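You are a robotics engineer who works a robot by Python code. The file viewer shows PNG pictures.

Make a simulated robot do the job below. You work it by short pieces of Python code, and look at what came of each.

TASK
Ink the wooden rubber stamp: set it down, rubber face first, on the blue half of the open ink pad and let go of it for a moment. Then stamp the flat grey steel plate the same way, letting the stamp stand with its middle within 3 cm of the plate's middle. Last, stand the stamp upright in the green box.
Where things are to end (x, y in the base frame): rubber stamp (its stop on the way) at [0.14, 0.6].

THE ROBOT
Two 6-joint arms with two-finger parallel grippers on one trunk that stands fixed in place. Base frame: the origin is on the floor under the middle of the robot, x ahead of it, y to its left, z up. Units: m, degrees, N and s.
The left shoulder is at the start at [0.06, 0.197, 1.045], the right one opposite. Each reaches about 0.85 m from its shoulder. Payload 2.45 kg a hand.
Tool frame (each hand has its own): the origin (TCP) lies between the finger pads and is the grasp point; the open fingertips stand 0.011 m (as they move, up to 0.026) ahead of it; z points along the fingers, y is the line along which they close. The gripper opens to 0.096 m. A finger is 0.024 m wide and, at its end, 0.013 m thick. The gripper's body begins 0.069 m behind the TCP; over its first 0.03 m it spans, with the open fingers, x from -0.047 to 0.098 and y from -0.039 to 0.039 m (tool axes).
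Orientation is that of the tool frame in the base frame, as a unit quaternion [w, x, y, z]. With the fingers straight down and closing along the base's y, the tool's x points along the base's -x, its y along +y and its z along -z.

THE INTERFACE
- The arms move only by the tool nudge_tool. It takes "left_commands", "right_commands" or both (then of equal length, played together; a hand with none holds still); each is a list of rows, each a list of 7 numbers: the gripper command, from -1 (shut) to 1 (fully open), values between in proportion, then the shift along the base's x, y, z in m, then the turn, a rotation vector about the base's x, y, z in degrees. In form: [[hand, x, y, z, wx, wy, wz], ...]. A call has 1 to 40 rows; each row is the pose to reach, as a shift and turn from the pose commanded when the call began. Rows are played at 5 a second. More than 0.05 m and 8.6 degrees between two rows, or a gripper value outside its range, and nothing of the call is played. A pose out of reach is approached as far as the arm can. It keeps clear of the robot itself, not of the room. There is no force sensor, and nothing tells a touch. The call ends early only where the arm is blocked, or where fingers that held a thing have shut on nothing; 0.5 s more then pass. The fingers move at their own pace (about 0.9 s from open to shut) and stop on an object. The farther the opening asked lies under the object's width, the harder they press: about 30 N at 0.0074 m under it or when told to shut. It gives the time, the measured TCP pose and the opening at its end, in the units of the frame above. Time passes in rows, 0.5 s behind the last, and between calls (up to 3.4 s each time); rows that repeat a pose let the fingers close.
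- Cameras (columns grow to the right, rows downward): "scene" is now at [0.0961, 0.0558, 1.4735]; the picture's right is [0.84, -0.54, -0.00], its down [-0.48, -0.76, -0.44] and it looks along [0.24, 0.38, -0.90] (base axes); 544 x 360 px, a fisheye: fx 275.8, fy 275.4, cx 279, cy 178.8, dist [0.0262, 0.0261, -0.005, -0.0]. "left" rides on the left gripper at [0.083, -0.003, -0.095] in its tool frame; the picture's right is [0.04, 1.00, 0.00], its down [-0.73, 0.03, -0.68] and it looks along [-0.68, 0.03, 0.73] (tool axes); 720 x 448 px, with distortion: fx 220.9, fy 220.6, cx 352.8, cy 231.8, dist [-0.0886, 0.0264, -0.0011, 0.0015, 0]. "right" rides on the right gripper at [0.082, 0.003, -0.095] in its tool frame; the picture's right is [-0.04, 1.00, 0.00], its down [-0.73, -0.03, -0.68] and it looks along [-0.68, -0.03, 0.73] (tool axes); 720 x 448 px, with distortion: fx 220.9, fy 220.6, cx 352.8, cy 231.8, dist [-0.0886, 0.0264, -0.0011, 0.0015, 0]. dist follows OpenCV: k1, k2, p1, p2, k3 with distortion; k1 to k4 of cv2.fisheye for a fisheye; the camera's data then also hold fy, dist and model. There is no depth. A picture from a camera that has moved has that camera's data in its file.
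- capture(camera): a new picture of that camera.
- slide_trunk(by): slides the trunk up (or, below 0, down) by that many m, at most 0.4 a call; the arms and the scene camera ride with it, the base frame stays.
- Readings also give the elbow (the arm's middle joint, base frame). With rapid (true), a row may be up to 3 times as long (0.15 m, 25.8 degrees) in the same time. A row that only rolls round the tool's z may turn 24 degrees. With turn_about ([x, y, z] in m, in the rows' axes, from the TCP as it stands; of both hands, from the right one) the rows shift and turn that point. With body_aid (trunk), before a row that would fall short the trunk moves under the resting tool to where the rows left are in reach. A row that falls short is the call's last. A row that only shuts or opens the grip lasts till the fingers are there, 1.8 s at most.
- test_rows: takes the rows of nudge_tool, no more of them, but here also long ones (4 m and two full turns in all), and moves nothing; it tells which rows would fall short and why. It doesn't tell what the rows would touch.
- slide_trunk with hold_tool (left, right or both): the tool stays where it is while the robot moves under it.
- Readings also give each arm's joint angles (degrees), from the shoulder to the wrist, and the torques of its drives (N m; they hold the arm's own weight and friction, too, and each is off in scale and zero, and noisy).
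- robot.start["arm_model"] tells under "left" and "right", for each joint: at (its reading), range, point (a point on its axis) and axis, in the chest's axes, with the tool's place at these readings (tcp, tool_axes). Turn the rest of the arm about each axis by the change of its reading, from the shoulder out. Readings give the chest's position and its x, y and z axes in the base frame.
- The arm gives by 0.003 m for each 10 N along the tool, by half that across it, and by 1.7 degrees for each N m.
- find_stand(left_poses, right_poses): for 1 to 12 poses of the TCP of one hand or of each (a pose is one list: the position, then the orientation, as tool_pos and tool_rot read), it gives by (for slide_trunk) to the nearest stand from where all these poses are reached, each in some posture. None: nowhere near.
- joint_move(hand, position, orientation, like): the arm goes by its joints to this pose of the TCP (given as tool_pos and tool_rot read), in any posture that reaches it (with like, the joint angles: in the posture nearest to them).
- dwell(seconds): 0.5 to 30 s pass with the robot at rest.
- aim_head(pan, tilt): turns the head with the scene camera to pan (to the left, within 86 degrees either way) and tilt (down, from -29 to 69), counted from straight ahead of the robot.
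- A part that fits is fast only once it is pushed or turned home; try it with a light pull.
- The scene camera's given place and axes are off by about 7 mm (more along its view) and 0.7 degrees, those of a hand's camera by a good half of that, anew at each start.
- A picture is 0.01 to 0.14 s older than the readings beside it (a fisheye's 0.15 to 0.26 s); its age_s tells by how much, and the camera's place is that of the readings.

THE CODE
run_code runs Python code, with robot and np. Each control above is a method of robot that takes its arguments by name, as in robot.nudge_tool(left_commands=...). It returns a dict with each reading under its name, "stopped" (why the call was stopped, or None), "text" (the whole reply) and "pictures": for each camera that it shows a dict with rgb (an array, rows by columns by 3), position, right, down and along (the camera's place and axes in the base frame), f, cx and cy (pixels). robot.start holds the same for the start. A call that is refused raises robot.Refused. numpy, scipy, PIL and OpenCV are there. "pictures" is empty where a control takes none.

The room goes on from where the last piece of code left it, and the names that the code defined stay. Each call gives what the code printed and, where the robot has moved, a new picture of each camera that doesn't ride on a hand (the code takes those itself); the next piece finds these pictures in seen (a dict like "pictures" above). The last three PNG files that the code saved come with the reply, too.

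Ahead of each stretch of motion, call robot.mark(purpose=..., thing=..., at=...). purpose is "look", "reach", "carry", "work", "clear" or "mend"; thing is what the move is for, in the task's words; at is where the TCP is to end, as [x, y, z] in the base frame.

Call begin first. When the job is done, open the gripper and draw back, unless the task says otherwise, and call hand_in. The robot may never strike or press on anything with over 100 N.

Request:
begin()

```text
The code runs in /workdir/runs/start0.
time_s: 0.0
left_tool_pos: [0.3262, 0.4144, 1.1459]
left_tool_rot: [0.0, 0.0, 1.0, 0.0]
left_gripper_width: 0.0962
left_joint angles: [19.2, -6.8, 0.0, 95.3, -19.1, 84.9, -18.6]
left_joint torques: [-2.89, -10.29, 0.31, -7.5, 0.03, -0.01, -0.01]
left_elbow: [0.0559, 0.3105, 1.3611]
right_tool_pos: [0.4311, 0.0806, 1.1382]
right_tool_rot: [0.0, 0.0, 1.0, 0.0]
right_gripper_width: 0.096
right_joint angles: [-44.8, 38.9, 0.0, 65.5, -14.1, 90.1, 46.6]
right_joint torques: [-4.59, -13.63, -0.09, -6.75, 0.05, -0.03, 0.06]
right_elbow: [0.227, -0.1237, 1.3246]
trunk travel left (down, up): [-0.52, 0.07]
chest position: [-0.0004, 0.0008, 1.0432]
chest axes: [[1.0, -0.0004, -0.0004], [0.0004, 1.0, 0.0], [0.0004, 0.0, 1.0]]
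head pan, tilt: [57.6, 63.6]
at 0 s; pictures: scene
```

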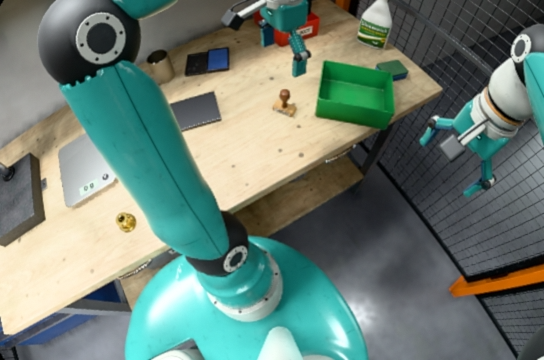

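```python
from PIL import Image
import cv2
print(robot.start.keys())
print(robot.start['arm_model'])
def save(p,name,s=2):
    im=Image.fromarray(p['rgb']); im=im.resize((im.width*s,im.height*s),Image.LANCZOS); im.save(name)
sc=robot.capture(camera='scene'); print(sc.keys()); 
S0=sc['pictures']['scene']; print({k:v for k,v in S0.items() if k!='rgb'})
save(S0,'s.png',3)
L0=robot.capture(camera='left')['pictures']['left']; print({k:v for k,v in L0.items() if k!='rgb'})
save(L0,'l.png',2)
R0=robot.capture(camera='right')['pictures']['right']
save(R0,'r.png',2)
```

```text
dict_keys(['stopped', 'text', 'time_s', 'left_tool_pos', 'left_tool_rot', 'left_gripper_width', 'left_joint angles', 'left_joint torques', 'left_elbow', 'right_tool_pos', 'right_tool_rot', 'right_gripper_width', 'right_joint angles', 'right_joint torques', 'right_elbow', 'trunk travel left (down, up)', 'chest position', 'chest axes', 'head pan, tilt', 'pictures', 'arm_model'])
{'left': {'at': [19.17, -6.79, 0.0, 95.3, -19.06, 84.85, -18.55], 'range': [[-129.0, 129.0], [-84.0, 118.0], [0.0, 0.0], [2.0, 147.0], [-164.0, 164.0], [-115.0, 115.0], [-172.0, 172.0]], 'point': [[0.0596, 0.1429, -0.147], [0.0596, 0.1971, 0.0015], [0.0483, 0.2277, 0.0965], [0.0553, 0.3112, 0.3182], [0.1406, 0.3521, 0.3437], [0.3238, 0.4136, 0.3266], [0.3239, 0.4138, 0.2566]], 'axis': [[-0.0004, 0.3429, 0.9394], [-0.3283, 0.8873, -0.324], [0.0, 0.0, 0.0], [-0.3283, 0.8873, -0.324], [-0.9443, -0.3173, 0.0878], [-0.3184, 0.9479, 0.0014], [-0.0014, -0.002, 1.0]], 'slides': [False, False, False, False, False, False, False], 'tcp': [0.3241, 0.4141, 0.105], 'tool_axes': [[-1.0, -0.0003, -0.0014], [-0.0003, 1.0, 0.002], [0.0014, 0.002, -1.0]]}, 'right': {'at': [-44.84, 38.85, 0.0, 65.46, -14.05, 90.11, 46.62], 'range': [[-129.0, 129.0], [-84.0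, 118.0], [0.0, 0.0], [2.0, 147.0], [-164.0, 164.0], [-115.0, 115.0], [-172.0, 172.0]], 'point': [[0.0596, -0.143, -0.147], [0.0596, -0.1972, 0.0015], [0.1042, -0.1823, 0.0902], [0.228, -0.1216, 0.283], [0.2969, -0.0612, 0.3177], [0.4301, 0.0797, 0.3181], [0.4301, 0.0797, 0.2481]], 'axis': [[0.0004, 0.3429, -0.9394], [-0.7053, 0.6661, 0.2429], [0.0, 0.0, 0.0], [-0.7053, 0.6661, 0.2429], [0.687, 0.7266, 0.0023], [-0.7266, 0.687, 0.0], [0.0003, 0.0003, -1.0]], 'slides': [False, False, False, False, False, False, False], 'tcp': [0.4302, 0.0797, 0.0965], 'tool_axes': [[-1.0, 0.0004, -0.0003], [0.0004, 1.0, 0.0003], [0.0003, 0.0003, -1.0]]}}
dict_keys(['stopped', 'text', 'taken', 'pictures'])
{'position': array([0.0961, 0.0558, 1.4735]), 'right': array([ 8.445e-01, -5.356e-01, -3.000e-04]), 'down': array([-0.4799, -0.7563, -0.4446]), 'along': array([ 0.2379,  0.3756, -0.8957]), 'f': 275.8, 'cx': 279.0, 'cy': 178.8, 'fy': 275.4, 'dist': array([ 0.0262,  0.0261, -0.005 , -0.    ]), 'model': 'fisheye', 'age_s': 0.214}
{'position': array([0.2421, 0.4109, 1.2423]), 'right': array([-0.0405,  0.9992,  0.001 ]), 'down': array([0.7334, 0.029 , 0.6792]), 'along': array([ 0.6786,  0.0282, -0.734 ]), 'f': 220.9, 'cx': 352.8, 'cy': 231.8, 'fy': 220.6, 'dist': array([-0.0886,  0.0264, -0.0011,  0.0015,  0.    ]), 'model': 'radial', 'age_s': 0.1}
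at 0 s; pictures: s.png, l.png, r.png
```

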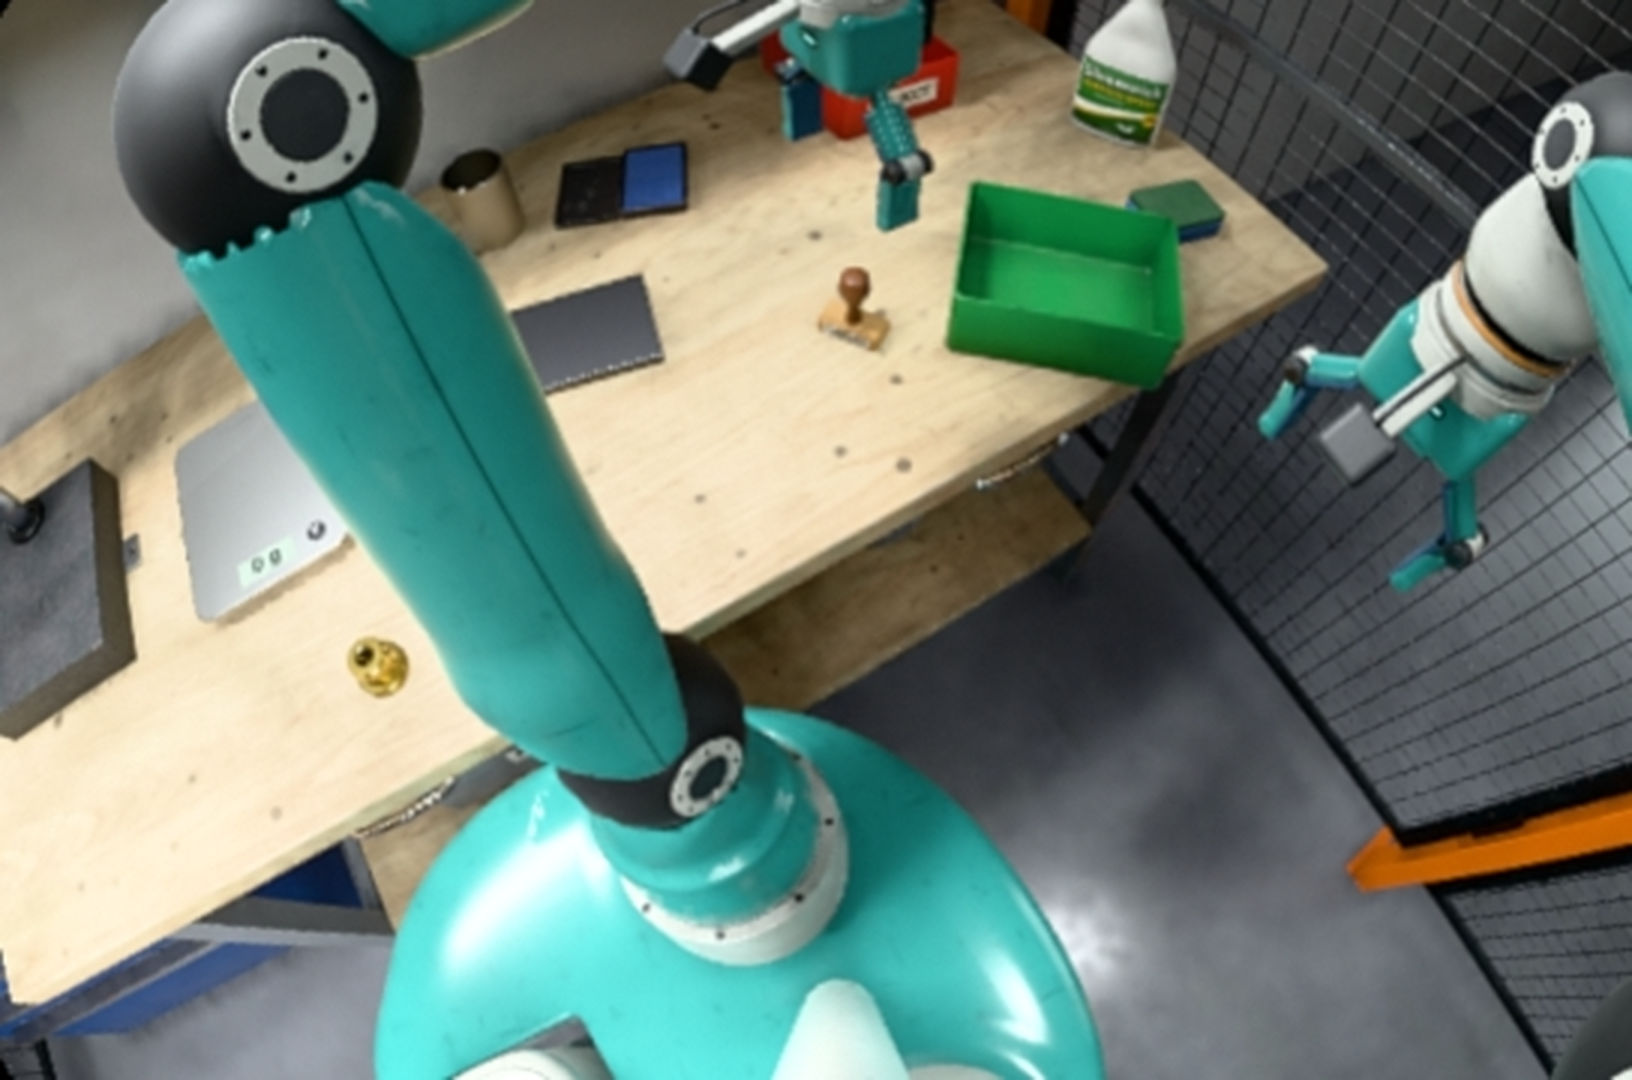

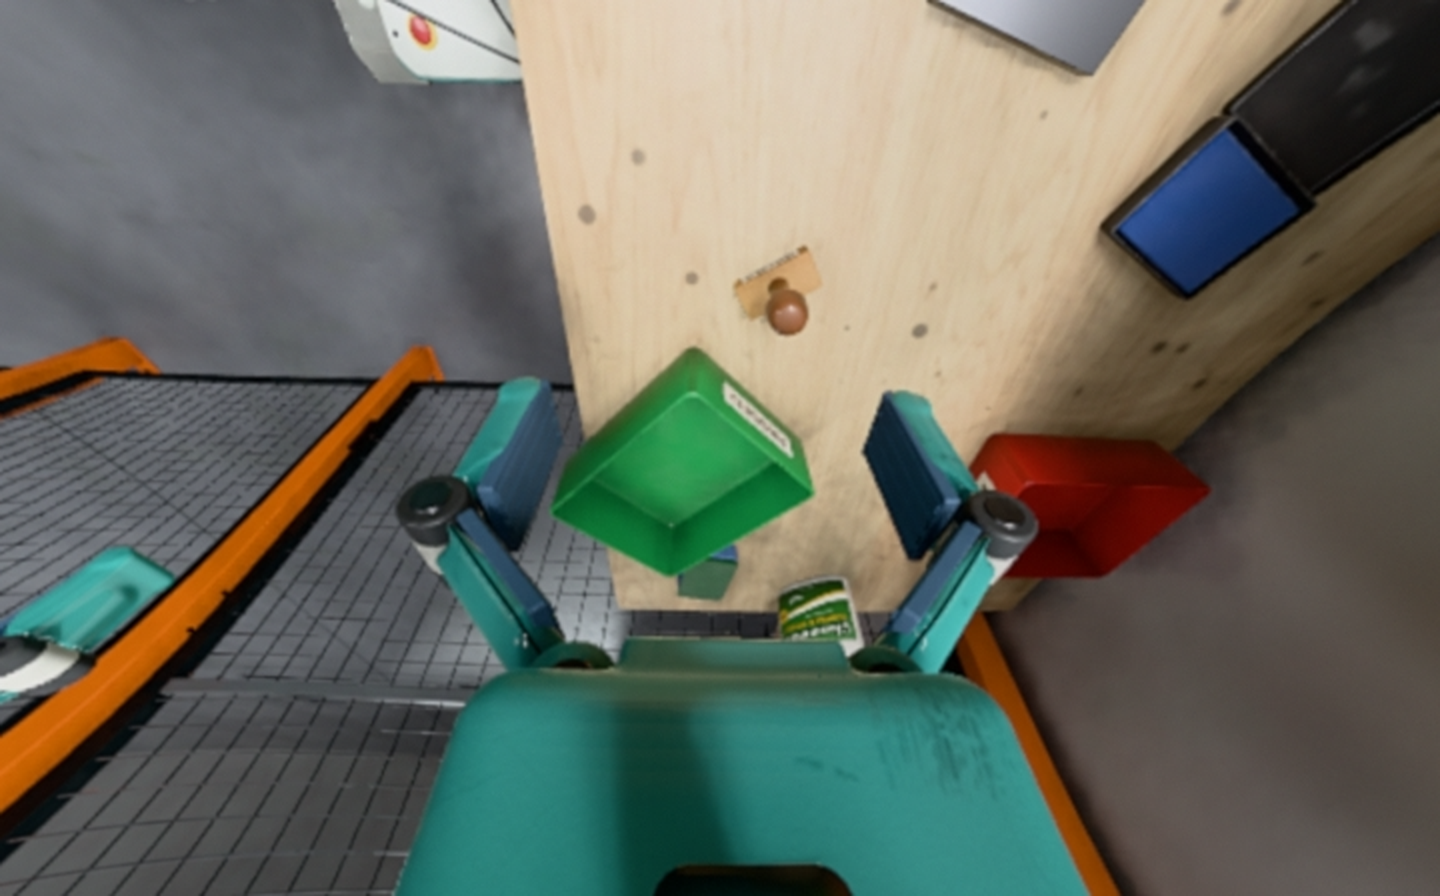

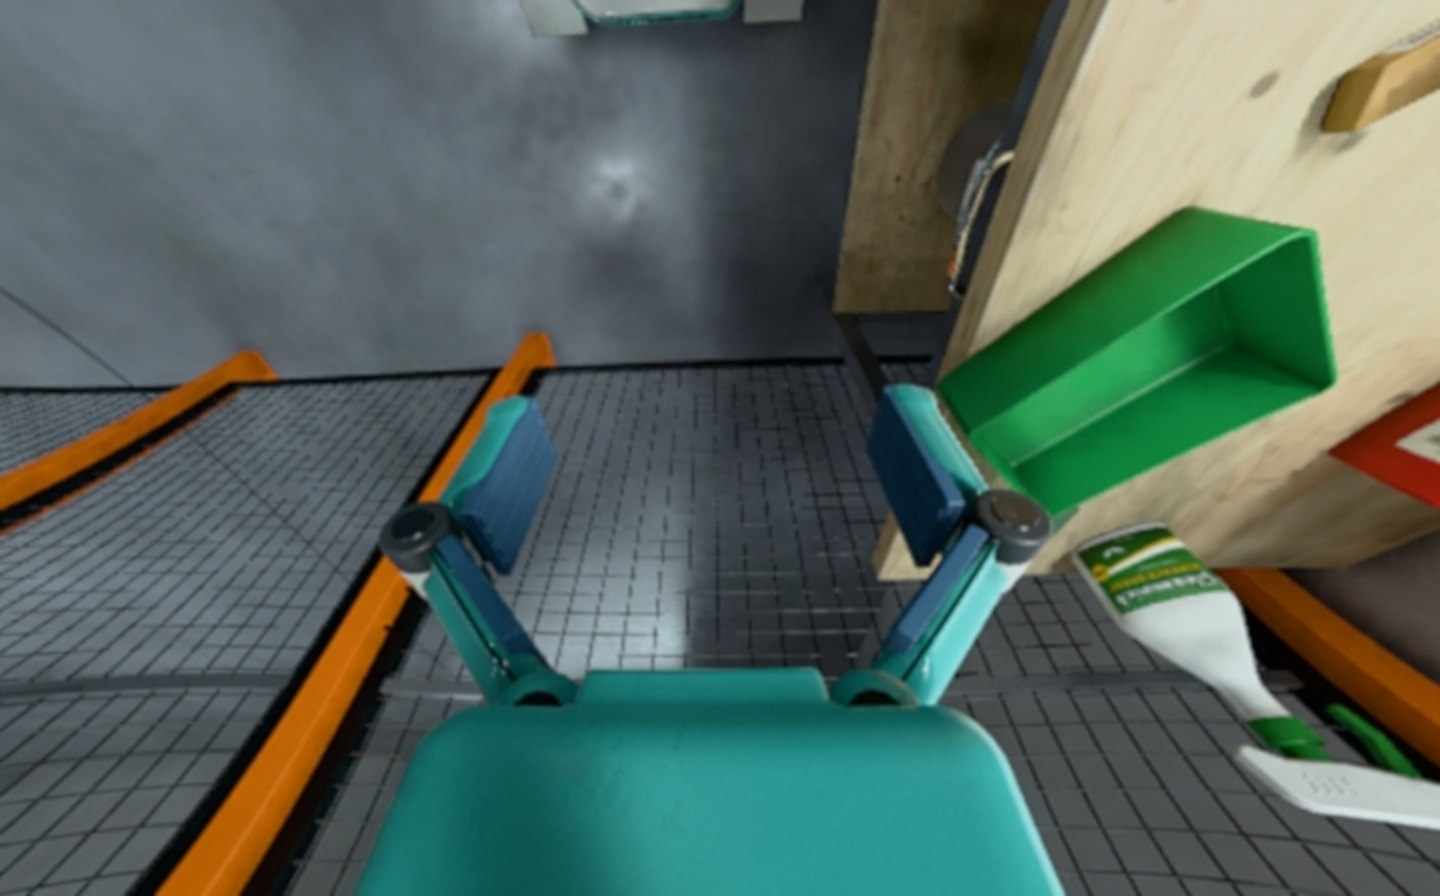

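```python
def K(p): return np.array([[p['f'],0,p['cx']],[0,p.get('fy',p['f']),p['cy']],[0,0,1.]])
def Rm(p): return np.array([p['right'],p['down'],p['along']]).T
def ray(p,u,v):
    pt=np.array([[[u,v]]],float)
    if p.get('model')=='fisheye': n=cv2.fisheye.undistortPoints(pt,K(p),np.array(p['dist'],float))
    else: n=cv2.undistortPointsIter(pt,K(p),np.array(p['dist'],float),None,None,(cv2.TERM_CRITERIA_COUNT|cv2.TERM_CRITERIA_EPS,200,1e-9))
    d=Rm(p)@np.array([n[0,0,0],n[0,0,1],1]); return np.array(p['position']),d/np.linalg.norm(d)
def proj(p,X):
    X=np.atleast_2d(np.array(X,float)); c=(X-p['position'])@Rm(p)
    if p.get('model')=='fisheye': r,_=cv2.fisheye.projectPoints(c[None],np.zeros(3),np.zeros(3),K(p),np.array(p['dist'],float))
    else: r,_=cv2.projectPoints(c,np.zeros(3),np.zeros(3),K(p),np.array(p['dist'],float))
    return r.reshape(-1,2)
def onz(p,u,v,z):
    o,d=ray(p,u,v); return o+d*(z-o[2])/d[2]
def tri(*obs):
    A=np.zeros((3,3));b=np.zeros(3);rs=[]
    for p,u,v in obs:
        o,d=ray(p,u,v);M=np.eye(3)-np.outer(d,d);A+=M;b+=M@o;rs.append((o,M))
    X=np.linalg.solve(A,b);return X,[round(float(np.linalg.norm(M@(X-o))),4) for o,M in rs]
def crop(p,name,x0,y0,x1,y1,s=8,pts=None):
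    im=cv2.resize(p['rgb'][y0:y1,x0:x1],None,fx=s,fy=s,interpolation=cv2.INTER_CUBIC).copy()
    st=10 if (x1-x0)<=200 else 20
    for x in range((x0//st+1)*st,x1,st):
        X=int((x-x0+.5)*s); cv2.line(im,(X,0),(X,8),(255,0,0),1); cv2.putText(im,str(x),(X-12,20),0,.4,(255,0,0),1)
    for y in range((y0//st+1)*st,y1,st):
        Y=int((y-y0+.5)*s); cv2.line(im,(0,Y),(8,Y),(255,0,0),1); cv2.putText(im,str(y),(10,Y+4),0,.4,(255,0,0),1)
    if pts is not None:
        for u,v in pts: cv2.circle(im,(int((u-x0+.5)*s),int((v-y0+.5)*s)),3,(255,0,255),-1)
    Image.fromarray(im).save(name)
np.set_printoptions(precision=4,suppress=True)
crop(S0,'a.png',160,35,320,150,9)
crop(L0,'b.png',330,100,450,190,10)
crop(L0,'c.png',450,0,720,170,5)
s=lambda u,v:(S0,(u+.5)/3-.5,(v+.5)/3-.5)
l=lambda u,v:(L0,(u+.5)/2-.5,(v+.5)/2-.5)
for n,a,b in [('k1',(904,465),(587,214)),('k2',(840,452),(638,156)),('k3',(896,379),(691,278)),('k4',(814,235),(919,330)),('knob',(854,283),(787,311)),('platecorner',(642,275),(1090,74)),('boxc',(974,183),(813,493))]:
    print(n,tri(s(*a),l(*b)))
```

```text
k1 (array([0.3271, 0.3269, 0.8929]), [0.0045, 0.0045])
k2 (array([0.2895, 0.3657, 0.8938]), [0.0044, 0.0044])
k3 (array([0.3719, 0.4035, 0.8925]), [0.0046, 0.0046])
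k4 (array([0.4074, 0.6009, 0.8916]), [0.0053, 0.0053])
knob (array([0.3696, 0.4702, 0.9557]), [0.0052, 0.0052])
platecorner (array([0.2327, 0.6252, 0.9192]), [0.0047, 0.0047])
boxc (array([0.5506, 0.5282, 0.9501]), [0.0031, 0.0031])
at 0 s; pictures: a.png, b.png, c.png
```

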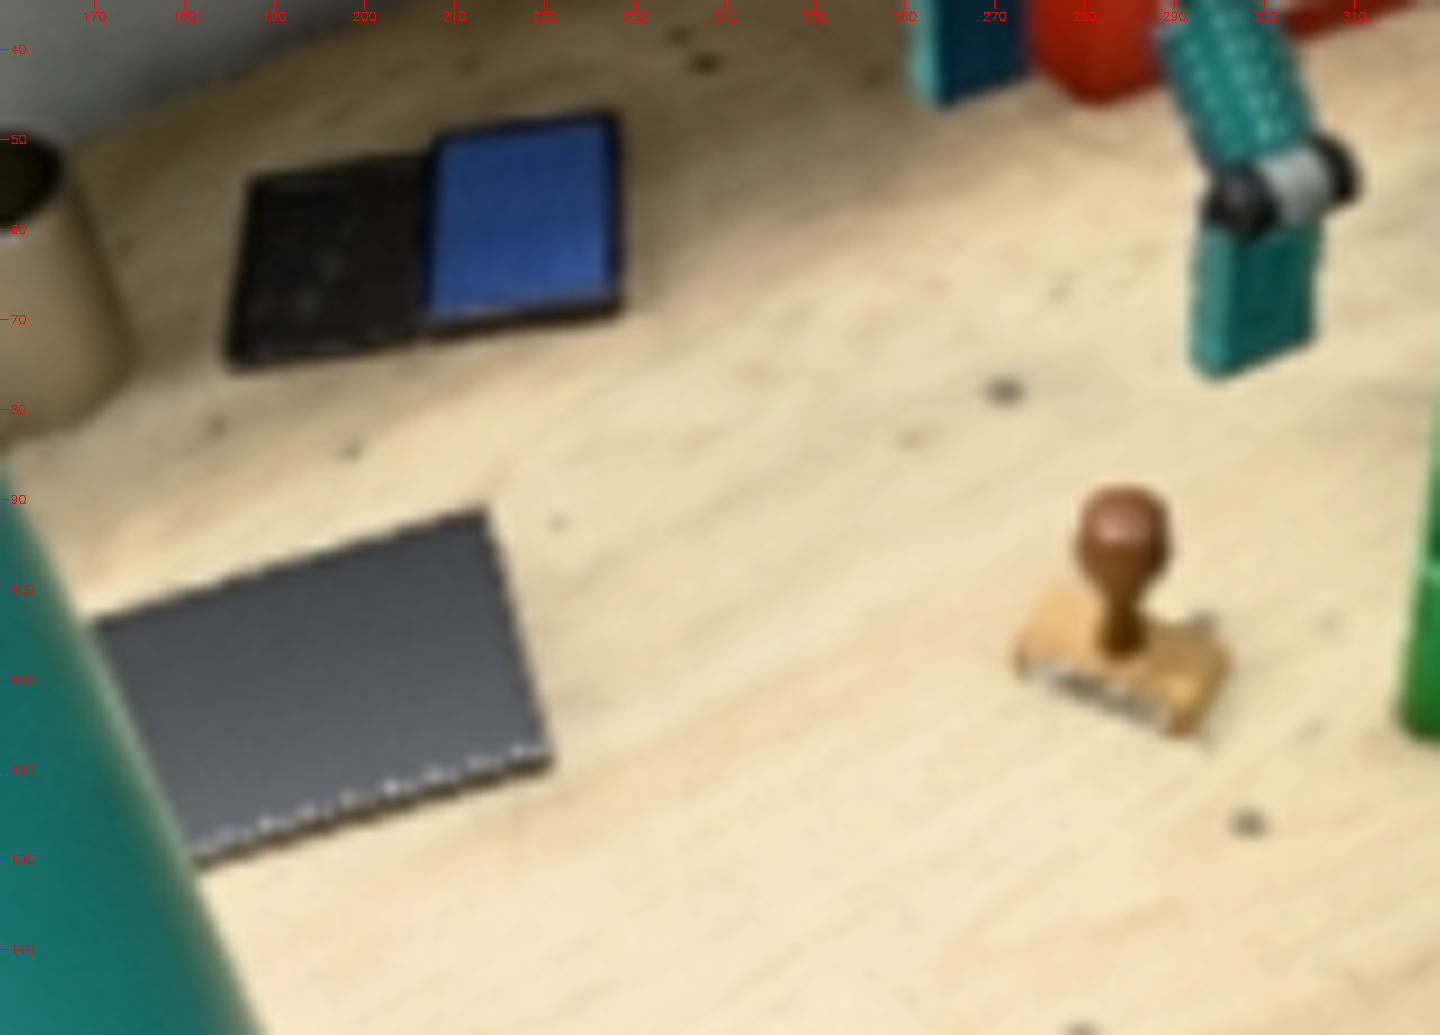

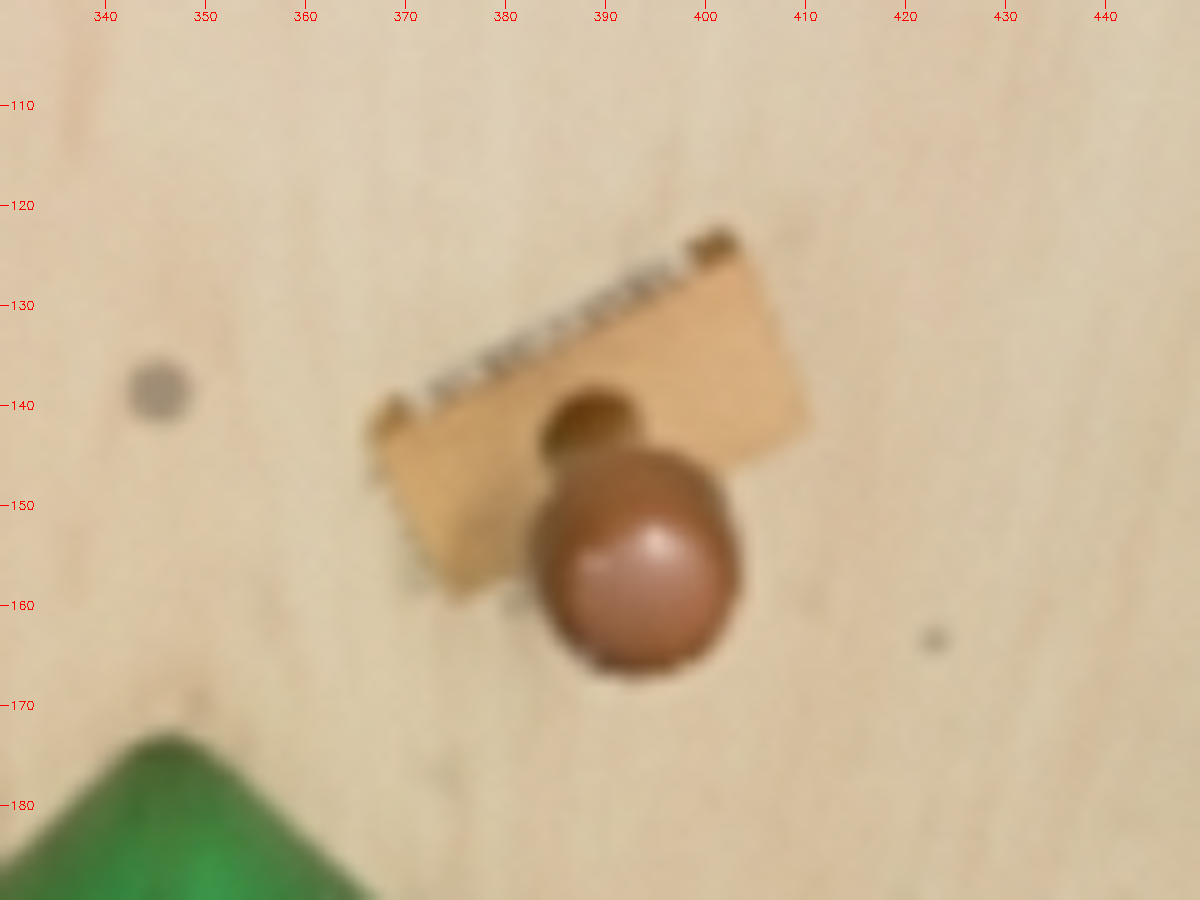

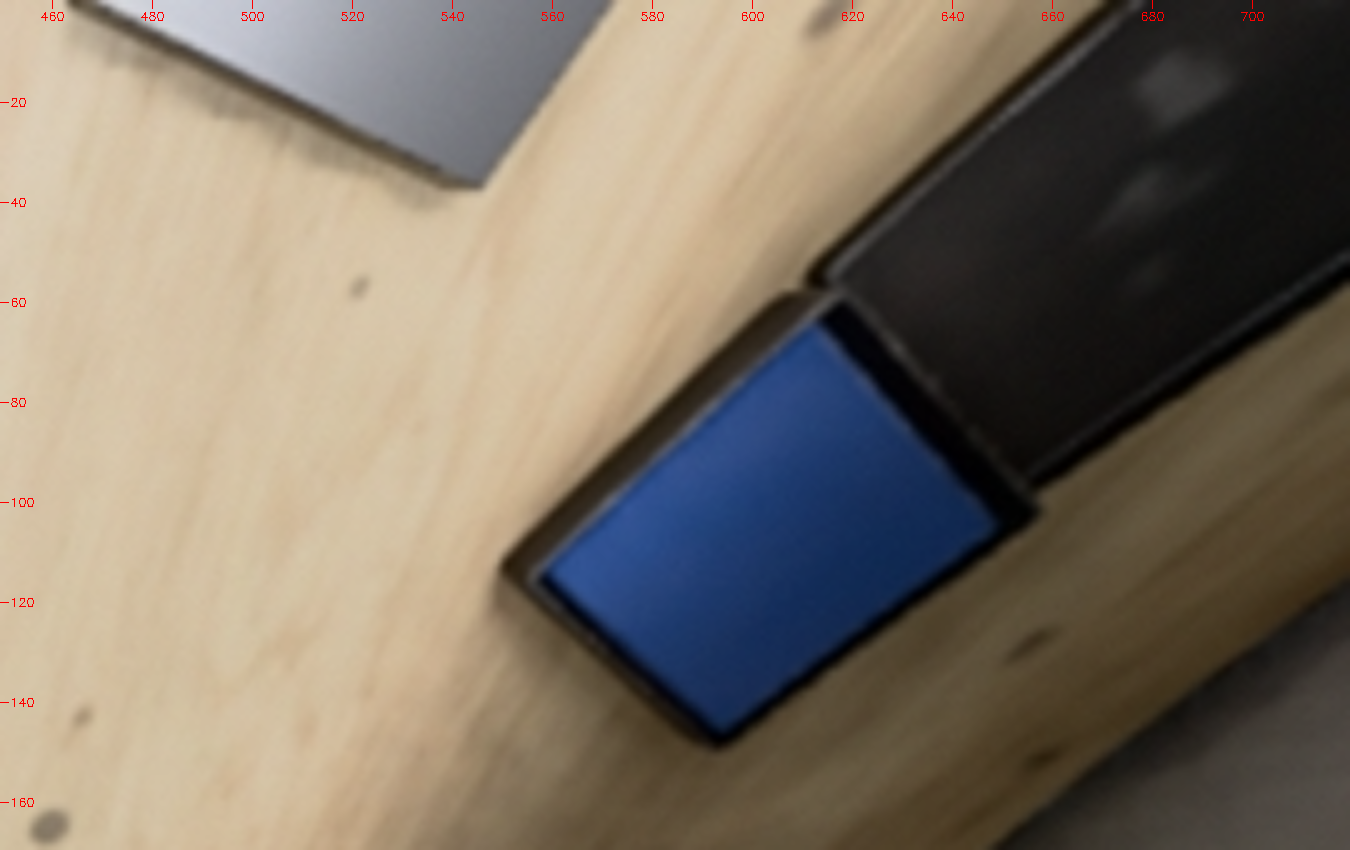

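```python
crop(S0,'a.png',260,45,450,175,7)
crop(L0,'b.png',260,60,480,320,5)
crop(R0,'c.png',420,0,720,300,4)
def blob(p,u,v,r=4):
    g=cv2.cvtColor(p['rgb'],cv2.COLOR_RGB2GRAY).astype(float)
    for _ in range(3):
        x0,y0=int(round(u))-r,int(round(v))-r
        w=g[y0:y0+2*r+1,x0:x0+2*r+1]; bg=np.median(np.r_[w[0],w[-1],w[:,0],w[:,-1]])
        d=bg-w; d=np.clip(d-0.35*d.max(),0,None); yy,xx=np.mgrid[0:2*r+1,0:2*r+1]
        u=x0+(d*xx).sum()/d.sum(); v=y0+(d*yy).sum()/d.sum()
    return (round(u,2),round(v,2))
kn={'k1':[(301,154.7,5),(293,106.7,8)],'k2':[(279.7,150.3,4),(318.7,77.7,7)],'k3':[(298.2,126.1,4),(345.4,138.5,6)],'k4':[(271,78,4),(459.2,164.8,7)],'k5':[(221.6,92.6,2),(521.3,57,4)],'k6':[(260.5,83.4,2),(466,143,3)],'k7':[(198.5,84.5,3),(615,3,3)],'k8':[(237.8,41.6,3),(579,173,5)]}
for k,(a,b) in kn.items():
    try:
        A=blob(S0,*a);B=blob(L0,*b);print(k,A,B,tri((S0,*A),(L0,*B)))
    except Exception as e: print(k,e)
```

```text
k1 (np.float64(300.8), np.float64(154.6)) (np.float64(292.99), np.float64(106.86)) (array([0.3267, 0.3268, 0.8939]), [0.0042, 0.0042])
k2 (np.float64(279.77), np.float64(149.98)) (np.float64(318.41), np.float64(78.09)) (array([0.2896, 0.3655, 0.8956]), [0.0043, 0.0043])
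k3 (np.float64(298.34), np.float64(126.15)) (np.float64(345.41), np.float64(138.7)) (array([0.3721, 0.4037, 0.8914]), [0.0045, 0.0045])
k4 (np.float64(271.25), np.float64(78.03)) (np.float64(459.43), np.float64(165.06)) (array([0.4093, 0.6029, 0.8888]), [0.0054, 0.0054])
k5 (np.float64(221.52), np.float64(92.62)) (np.float64(521.43), np.float64(56.97)) (array([0.2514, 0.6153, 0.91  ]), [0.0046, 0.0046])
k6 (np.float64(260.96), np.float64(83.38)) (np.float64(465.98), np.float64(143.09)) (array([0.3691, 0.5968, 0.8931]), [0.0057, 0.0057])
k7 (np.float64(195.31), np.float64(79.31)) (np.float64(615.4), np.float64(2.71)) (array([0.2064, 0.6624, 0.9484]), [0.0045, 0.0045])
k8 (np.float64(237.19), np.float64(40.75)) (np.float64(579.1), np.float64(173.21)) (array([0.3657, 0.7224, 0.9807]), [0.0042, 0.0042])
at 0 s; pictures: a.png, b.png, c.png
```

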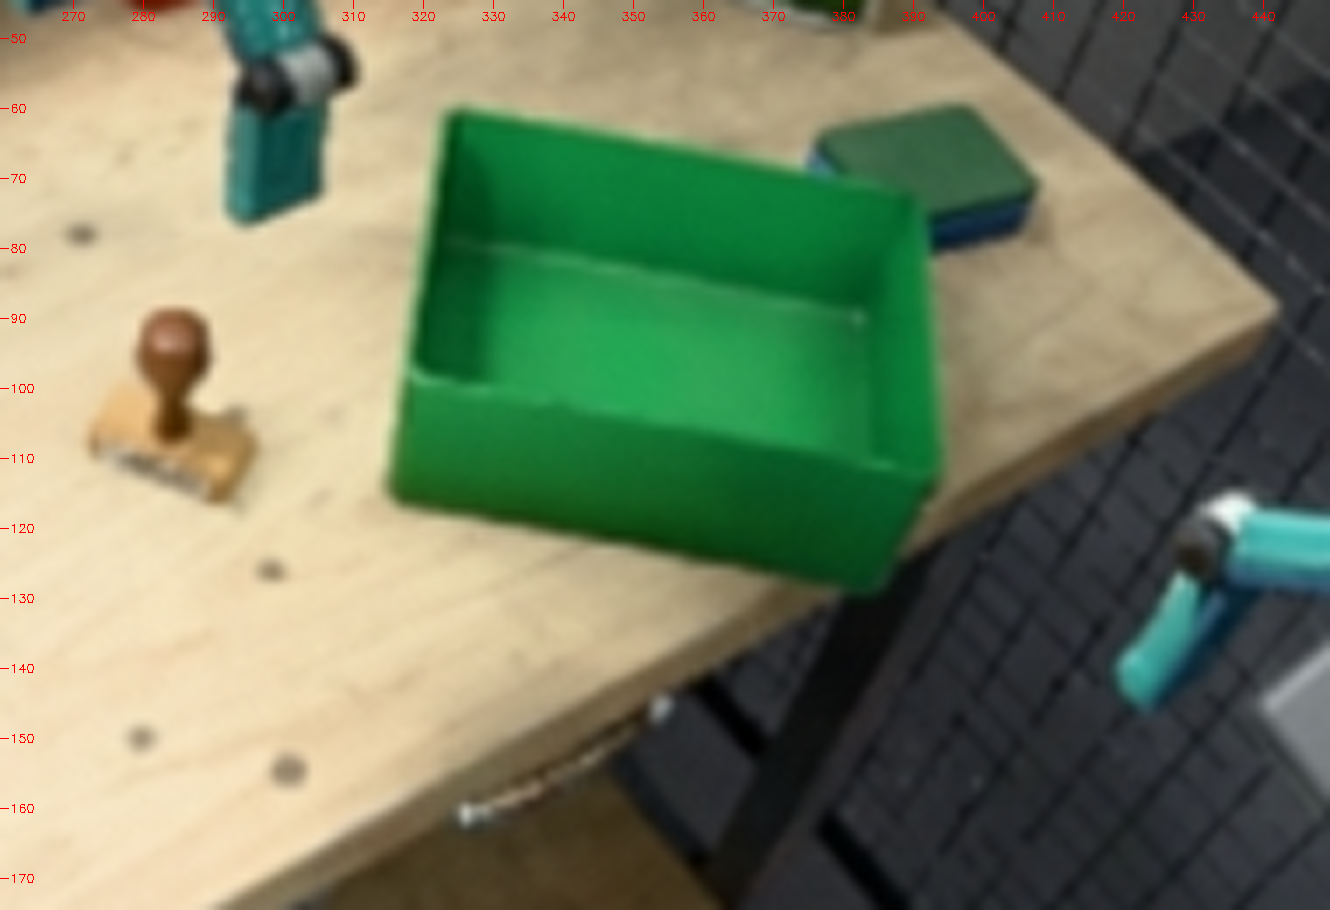

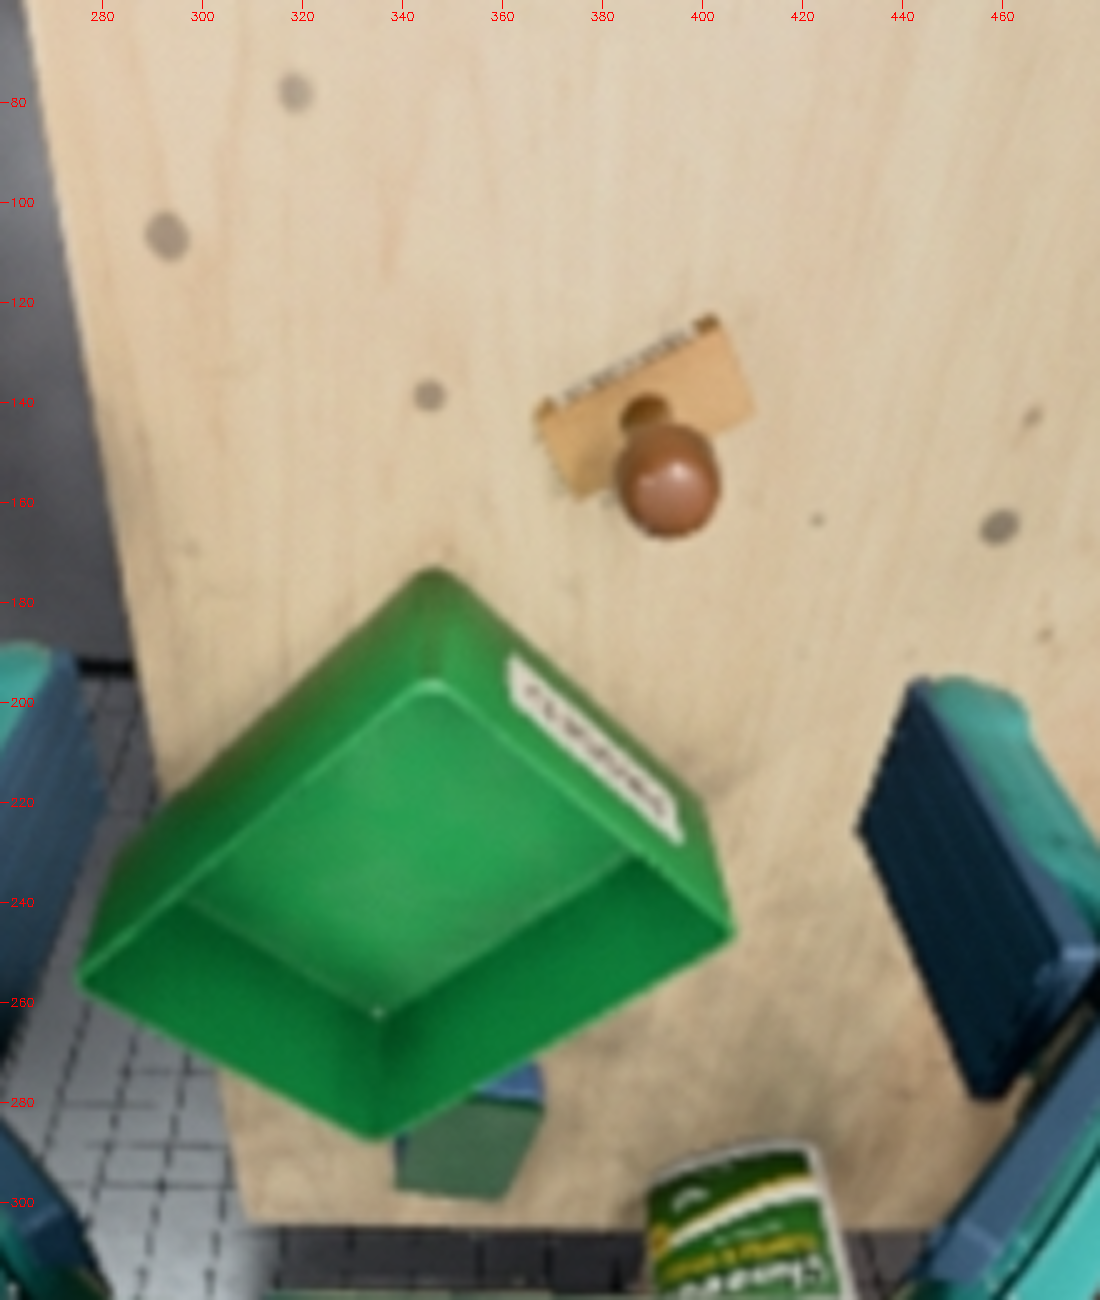

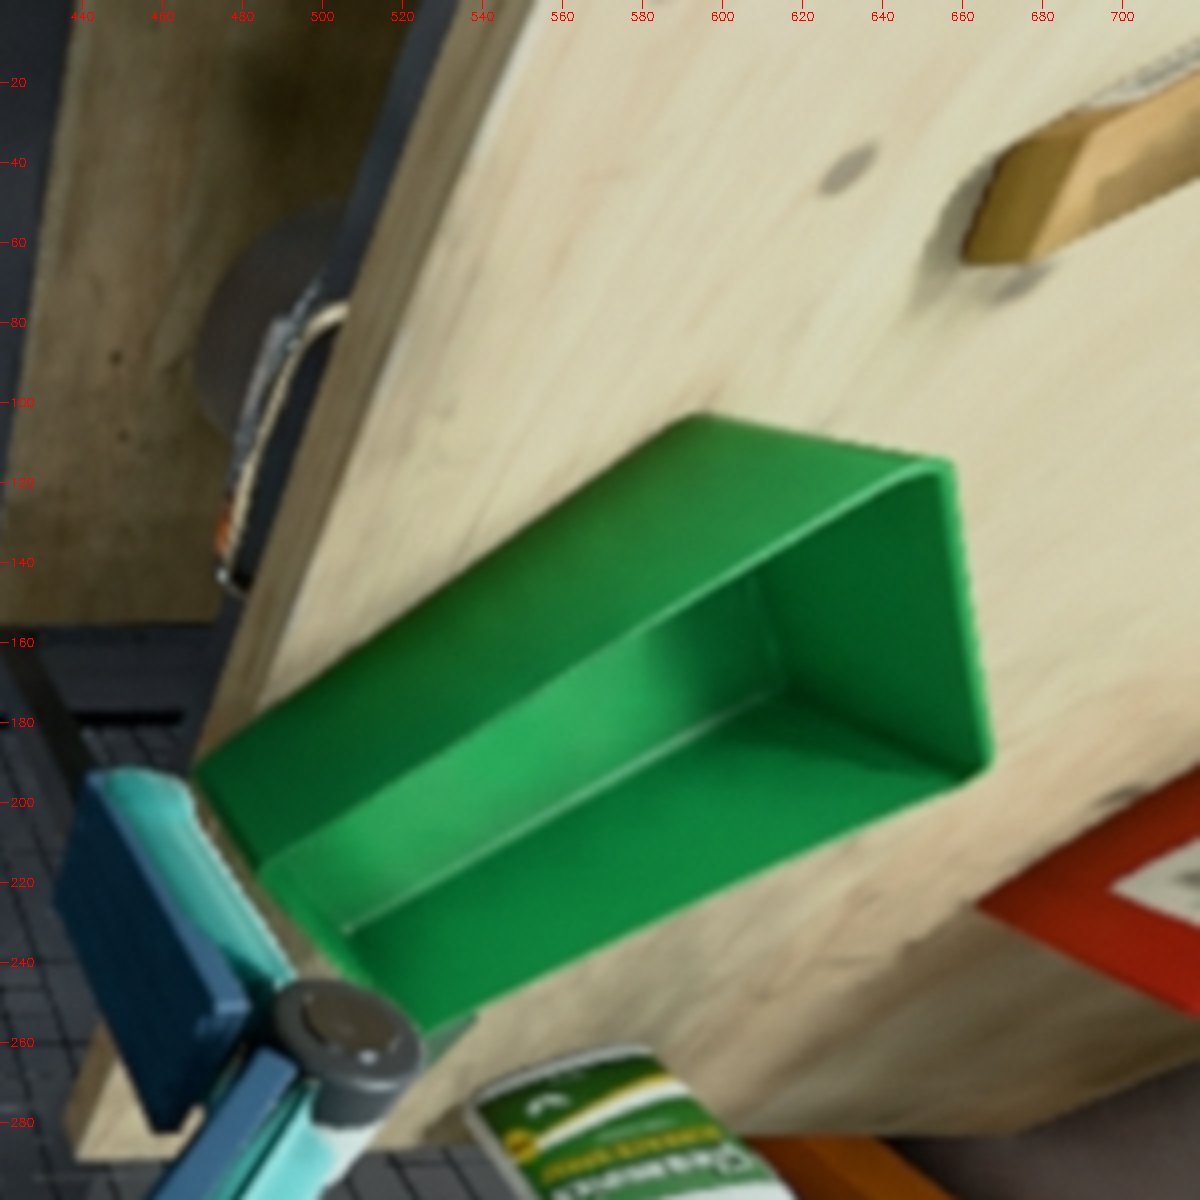

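```python
from scipy.optimize import least_squares
from scipy.spatial.transform import Rotation as Ro
pics={'S0':('s',S0),'L0':('l',L0),'R0':('r',R0)}
P={ # name:(zgroup,{pic:(u,v,sig)})
'k1':('t',{'S0':(300.8,154.6,.3),'L0':(292.99,106.86,.3)}),
'k2':('t',{'S0':(279.77,149.98,.3),'L0':(318.41,78.09,.3)}),
'k3':('t',{'S0':(298.34,126.15,.3),'L0':(345.41,138.7,.3),'R0':(631.5,42,.7)}),
'k4':('t',{'S0':(271.25,78.03,.3),'L0':(459.43,165.06,.3)}),
'k5':('t',{'S0':(221.52,92.62,.4),'L0':(521.43,56.97,.4)}),
'k6':('t',{'S0':(260.8,83.38,.5),'L0':(465.98,143.09,.5)}),
'k7':('t',{'S0':(198.4,84.6,.5),'L0':(614.8,3,1.2)}),
'k9':('t',{'S0':(237.7,41.6,.5),'L0':(599.7,191.5,3)}),
'tc':('t',{'S0':(442,88.3,.8),'L0':(309,304.3,.8),'R0':(438.7,289.3,1)}),
'b1':('b',{'S0':(318.7,97.5,1),'L0':(346,196.3,1),'R0':(655,116,2)}),
'b2':('b',{'S0':(324,60.7,1),'L0':(406,246.5,1),'R0':(666.5,191,2)}),
'b3':('b',{'S0':(390.5,73.3,1),'L0':(334,287,1),'R0':(526,258,2)}),
'b4':('b',{'S0':(393,112,1),'L0':(275.5,255,1),'R0':(484,217,2)}),
'bf':(None,{'S0':(382.5,89.7,.7),'L0':(335,262,.7),'R0':(505,232,1)}),
'p1':('p',{'S0':(208.3,49.7,.6),'L0':(649.5,104.5,1)}),
'p2':('p',{'S0':(226.8,47.7,.6),'L0':(594,146.5,1)}),
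'p3':('p',{'S0':(227,67.3,.6),'L0':(559.5,114,1)}),
'p4':('p',{'S0':(207.3,70,.6),'L0':(613,64,1)}),
'pl':('pl',{'S0':(213.6,91,.6),'L0':(546,37.3,.8)}),
'knob':(None,{'S0':(284.3,94.2,.6),'L0':(393.3,156.5,.8)}),
's1':('s',{'S0':(272.2,106,.7),'L0':(403.5,125,.7)}),
's2':('s',{'S0':(291.3,113,.7),'L0':(367,144,.7),'R0':(692,28.5,1.5)}),
's3':('s',{'S0':(296.3,107,.7),'L0':(375,160,.7),'R0':(678.5,65,1.5)}),
's4':('s',{'L0':(411,142.3,.7)}),
}
def corr(p,e):
    q=dict(p);R=Rm(p);u,_,vt=np.linalg.svd(R);R=u@vt
    q['position']=np.array(p['position'])+R@e[:3];R2=R@Ro.from_rotvec(e[3:]).as_matrix()
    q['right'],q['down'],q['along']=R2.T;return q
def BA(P,verbose=True):
    names=list(P);groups=sorted({P[n][0] for n in names if P[n][0]})
    x0=[0.]*18
    for n in names:
        o=P[n][1]
        if len(o)>1: X=tri(*[(pics[k][1],v[0],v[1]) for k,v in o.items()])[0]
        else: k,v=list(o.items())[0];X=onz(pics[k][1],v[0],v[1],.9)
        x0+=list(X)
    x0+=[.89]*len(groups)
    sig=np.r_[[.004,.004,.006],[np.radians(.45)]*3,([.0025]*3+[np.radians(.27)]*3)*2]
    def f(x,det=False):
        E=dict(zip('slr',x[:18].reshape(3,6)));C={k:corr(p,E[c]) for k,(c,p) in pics.items()}
        r=list(x[:18]/sig);G=dict(zip(groups,x[18+3*len(names):]));XX={}
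        for i,n in enumerate(names):
            X=x[18+3*i:21+3*i];XX[n]=X;d={}
            if P[n][0]: r.append((X[2]-G[P[n][0]])/.0002)
            for k,v in P[n][1].items():
                e=proj(C[k],X)[0]-v[:2];r+=list(e/v[2]);d[k]=e.round(1).tolist()
            if det and verbose: print(n,X,d)
        if det: return E,C,G,XX
        return np.array(r)
    so=least_squares(f,np.array(x0),loss='soft_l1',f_scale=2,x_scale=.01)
    cov=np.linalg.inv(so.jac.T@so.jac)
    out=f(so.x,True);print(out[2],np.sqrt(np.diag(cov))[-len(groups):]);print({k:(v[:3],np.degrees(v[3:])) for k,v in out[0].items()});return out
E,C,G,XX=BA(P)
```

```text
k1 [0.3545 0.3853 0.8938] {'S0': [-0.5, -3.1], 'L0': [-0.4, 0.1]}
k2 [0.3172 0.4233 0.8938] {'S0': [0.7, -2.0], 'L0': [-0.1, -0.3]}
k3 [0.4037 0.4644 0.8939] {'S0': [0.1, 0.1], 'L0': [0.1, -0.2], 'R0': [-0.0, 0.3]}
k4 [0.4585 0.6999 0.8939] {'S0': [0.6, 1.5], 'L0': [0.4, 0.0]}
k5 [0.2774 0.7203 0.8939] {'S0': [-0.6, 2.7], 'L0': [0.1, 0.3]}
k6 [0.4119 0.6925 0.8939] {'S0': [0.3, 1.7], 'L0': [0.4, 0.2]}
k7 [0.225  0.8173 0.8939] {'S0': [-2.3, 2.4], 'L0': [0.4, 2.5]}
k9 [-13.4139 -28.2992   0.8939] {'S0': [0.7, -147.5], 'L0': [188.0, 151.7]}
tc [1.0023 0.3569 0.8939] {'S0': [1.3, -0.0], 'L0': [-0.4, -1.3], 'R0': [2.0, 0.6]}
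b1 [0.4568 0.4549 0.9829] {'S0': [-0.4, 0.1], 'L0': [0.2, 2.4], 'R0': [-0.9, -5.9]}
b2 [0.5834 0.5886 0.9829] {'S0': [-0.3, 1.4], 'L0': [1.8, -3.3], 'R0': [-4.2, 3.0]}
b3 [0.7332 0.4393 0.9829] {'S0': [-0.6, 0.5], 'L0': [0.7, -0.0], 'R0': [-4.4, -0.2]}
b4 [0.6054 0.3171 0.9828] {'S0': [-0.5, -2.7], 'L0': [-2.7, 7.5], 'R0': [4.2, -3.2]}
bf [0.7398 0.4495 0.9043] {'S0': [0.5, 1.1], 'L0': [0.1, -0.3], 'R0': [1.2, 1.1]}
p1 [0.3175 0.9211 0.9632] {'S0': [-2.0, -0.4], 'L0': [-0.7, 0.1]}
p2 [0.3808 0.8934 0.9632] {'S0': [-1.6, -1.1], 'L0': [-1.5, -0.2]}
p3 [0.3297 0.7687 0.9632] {'S0': [-0.6, -1.6], 'L0': [-1.1, -0.5]}
p4 [0.2715 0.7937 0.9632] {'S0': [-0.2, -1.5], 'L0': [-0.6, -0.7]}
pl [0.2529 0.7056 0.9325] {'S0': [0.1, 0.1], 'L0': [0.1, -0.0]}
knob [0.389  0.5166 0.9808] {'S0': [-0.1, 0.1], 'L0': [-0.0, 0.1]}
s1 [0.3708 0.5491 0.9192] {'S0': [0.5, 1.2], 'L0': [0.4, 0.0]}
s2 [0.4013 0.4943 0.9191] {'S0': [0.8, 1.0], 'L0': [-0.3, 0.1], 'R0': [2.8, 1.7]}
s3 [0.4293 0.5125 0.9192] {'S0': [0.3, 0.0], 'L0': [0.4, -0.2], 'R0': [-0.8, -0.5]}
s4 [0.3986 0.568  0.9191] {'L0': [0.0, 0.0]}
{'b': np.float64(0.9828886110251425), 'p': np.float64(0.9631738337358787), 'pl': np.float64(0.9324660366929881), 's': np.float64(0.9191465493859137), 't': np.float64(0.8938823688775026)} [0.0061 0.0118 0.0095 0.007  0.0075]
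{'s': (array([-0.0069,  0.0512,  0.0014]), array([ 7.6653, -0.5944,  0.1834])), 'l': (array([-0.0047, -0.0018,  0.0005]), array([-5.676 ,  7.9002,  5.7175])), 'r': (array([0.0179, 0.0232, 0.0003]), array([-2.0829,  0.374 ,  1.331 ]))}
at 0 s; pictures: none, as the robot has not moved
```

```python
P.pop('k9')
E,C,G,XX=BA(P)
```

```text
k1 [0.3226 0.3284 0.9009] {'S0': [0.0, 0.0], 'L0': [0.0, -0.0]}
k2 [0.2863 0.3666 0.9009] {'S0': [0.0, 0.1], 'L0': [0.0, -0.0]}
k3 [0.3664 0.404  0.9009] {'S0': [-0.0, -0.1], 'L0': [-0.0, 0.0], 'R0': [-0.2, -0.3]}
k4 [0.4011 0.5976 0.9009] {'S0': [0.0, 0.0], 'L0': [0.0, 0.0]}
k5 [0.2497 0.6257 0.9009] {'S0': [0.0, -0.0], 'L0': [-0.0, -0.0]}
k6 [0.3633 0.5949 0.9009] {'S0': [-0.1, -0.1], 'L0': [-0.0, 0.0]}
k7 [0.2055 0.6991 0.9009] {'S0': [0.2, 0.1], 'L0': [0.2, -0.0]}
tc [0.8773 0.2975 0.9009] {'S0': [0.3, -0.0], 'L0': [-0.2, -0.3], 'R0': [0.6, 0.2]}
b1 [0.4237 0.4079 0.9752] {'S0': [-0.5, -0.2], 'L0': [0.1, 0.3], 'R0': [-1.1, -1.3]}
b2 [0.5249 0.5166 0.9752] {'S0': [-0.3, -0.4], 'L0': [-0.1, -0.3], 'R0': [-0.5, 0.5]}
b3 [0.6621 0.3856 0.9752] {'S0': [-1.0, -0.1], 'L0': [0.1, 0.3], 'R0': [-2.5, -0.3]}
b4 [0.5611 0.2759 0.9752] {'S0': [-0.1, 0.2], 'L0': [-0.6, 0.9], 'R0': [2.1, -0.4]}
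bf [0.6601 0.3844 0.9065] {'S0': [0.1, 0.6], 'L0': [0.2, 0.4], 'R0': [0.3, -0.2]}
p1 [0.2964 0.8356 0.905 ] {'S0': [0.2, 0.8], 'L0': [0.4, 0.5]}
p2 [0.3541 0.8092 0.905 ] {'S0': [0.2, 0.2], 'L0': [0.2, 0.1]}
p3 [0.3103 0.7168 0.905 ] {'S0': [-0.3, -0.3], 'L0': [-0.4, -0.1]}
p4 [0.2531 0.7431 0.905 ] {'S0': [-0.3, -0.3], 'L0': [-0.3, -0.1]}
pl [0.2307 0.6405 0.907 ] {'S0': [-0.3, -0.1], 'L0': [-0.1, 0.1]}
knob [0.3645 0.4693 0.9638] {'S0': [0.1, -0.1], 'L0': [0.0, -0.1]}
s1 [0.3367 0.4857 0.9193] {'S0': [-0.2, -0.1], 'L0': [-0.1, 0.0]}
s2 [0.3659 0.4361 0.9193] {'S0': [0.3, 0.5], 'L0': [-0.2, -0.3], 'R0': [1.7, 2.5]}
s3 [0.3905 0.4511 0.9193] {'S0': [-0.1, -0.8], 'L0': [0.1, -0.4], 'R0': [-1.2, -0.7]}
s4 [0.3607 0.5015 0.9193] {'L0': [-0.0, -0.0]}
{'b': np.float64(0.9752329832930974), 'p': np.float64(0.9050303839175918), 'pl': np.float64(0.9070241970800043), 's': np.float64(0.9193313012909945), 't': np.float64(0.9009309105122671)} [0.0038 0.0084 0.0074 0.0043 0.0043]
{'s': (array([-0.003 , -0.0019,  0.0005]), array([-0.0662, -0.373 , -0.2574])), 'l': (array([-0.0007,  0.0017, -0.0021]), array([-0.219 , -0.0445,  0.0631])), 'r': (array([-0.0005, -0.0015,  0.0029]), array([-0.0037, -0.1913, -0.1492]))}
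at 0 s; pictures: none, as the robot has not moved
```

```python
Rdown=Ro.from_quat([0,1,0,0])
def ori(psi,lean): return Ro.from_euler('z',psi,degrees=True)*Ro.from_euler('y',-lean,degrees=True)*Rdown
def wq(R): q=R.as_quat(); return [float(q[3]),*map(float,q[:3])]
def fromw(q): return Ro.from_quat([q[1],q[2],q[3],q[0]])
print(ori(90,20).as_matrix())
for z in (.905,.912,.918):
    print(z,[onz(C['L0'],*P[n][1]['L0'][:2],z)[:2] for n in('p1','p2','p3','p4')],[onz(C['S0'],*P[n][1]['S0'][:2],z)[:2] for n in('p1','p2','p3','p4')])
print('plate',[onz(C['S0'],u,v,.907) for u,v in[(213.6,91),(220.6,117.6),(181,129),(169.5,103.7)]])
b=onz(C['L0'],550,113.5,.901);print('pad bottom corner',b,[proj(C['L0'],b+[0,0,h]) for h in(.008,.01,.012,.014)])
st=robot.start;p0=np.array(st['left_tool_pos']);r0=fromw(st['left_tool_rot'])
def row(g,p,R,p0,r0): return [float(g),*map(float,np.array(p)-p0),*map(float,(R*r0.inv()).as_rotvec(degrees=True))]
for lean in (0,10,15,20):
    W=[([.364,.469,1.02],100),([.364,.469,.965],100),([.35,.52,1.02],90),([.302,.768,1.02],45),([.302,.768,.977],45),([.14,.6,1.02],45),([.14,.6,.97],45),([.3,.52,1.08],45),([.543,.396,1.08],45),([.543,.396,.97],45)]
    print(lean,robot.test_rows(left_commands=[row(0,p,ori(a,lean),p0,r0) for p,a in W])['text'])
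```

```text
[[-0.     -1.      0.    ]
 [-0.9397  0.      0.342 ]
 [-0.342  -0.     -0.9397]]
0.905 [array([0.2958, 0.8345]), array([0.3539, 0.8087]), array([0.3104, 0.7175]), array([0.2532, 0.7435])] [array([0.2977, 0.8404]), array([0.3542, 0.8108]), array([0.3103, 0.7149]), array([0.2533, 0.7413])]
0.912 [array([0.2947, 0.8257]), array([0.3516, 0.8005]), array([0.309 , 0.7112]), array([0.2529, 0.7366])] [array([0.2952, 0.8308]), array([0.351 , 0.8016]), array([0.3076, 0.7068]), array([0.2513, 0.7329])]
0.918 [array([0.2938, 0.8183]), array([0.3496, 0.7934]), array([0.3078, 0.7057]), array([0.2528, 0.7307])] [array([0.2931, 0.8226]), array([0.3482, 0.7936]), array([0.3053, 0.6999]), array([0.2496, 0.7257])]
plate [array([0.2313, 0.6395, 0.907 ]), array([0.2059, 0.5357, 0.907 ]), array([0.0985, 0.5629, 0.907 ]), array([0.1015, 0.6727, 0.907 ])]
pad bottom corner [0.3114 0.7061 0.901 ] [array([[553.7123, 115.0102]]), array([[554.6631, 115.3962]]), array([[555.6233, 115.7856]]), array([[556.593 , 116.1785]])]
0 left hand would fall short: row 4, 5 (row 4: the arm is stretched; short by 0.034 m and 6.0 degrees; another posture of the arm reaches the last pose; with body_aid the robot looks for a place from which the rows are in reach)
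10 every row is in reach
15 every row is in reach
20 every row is in reach
at 0 s; pictures: scene
```

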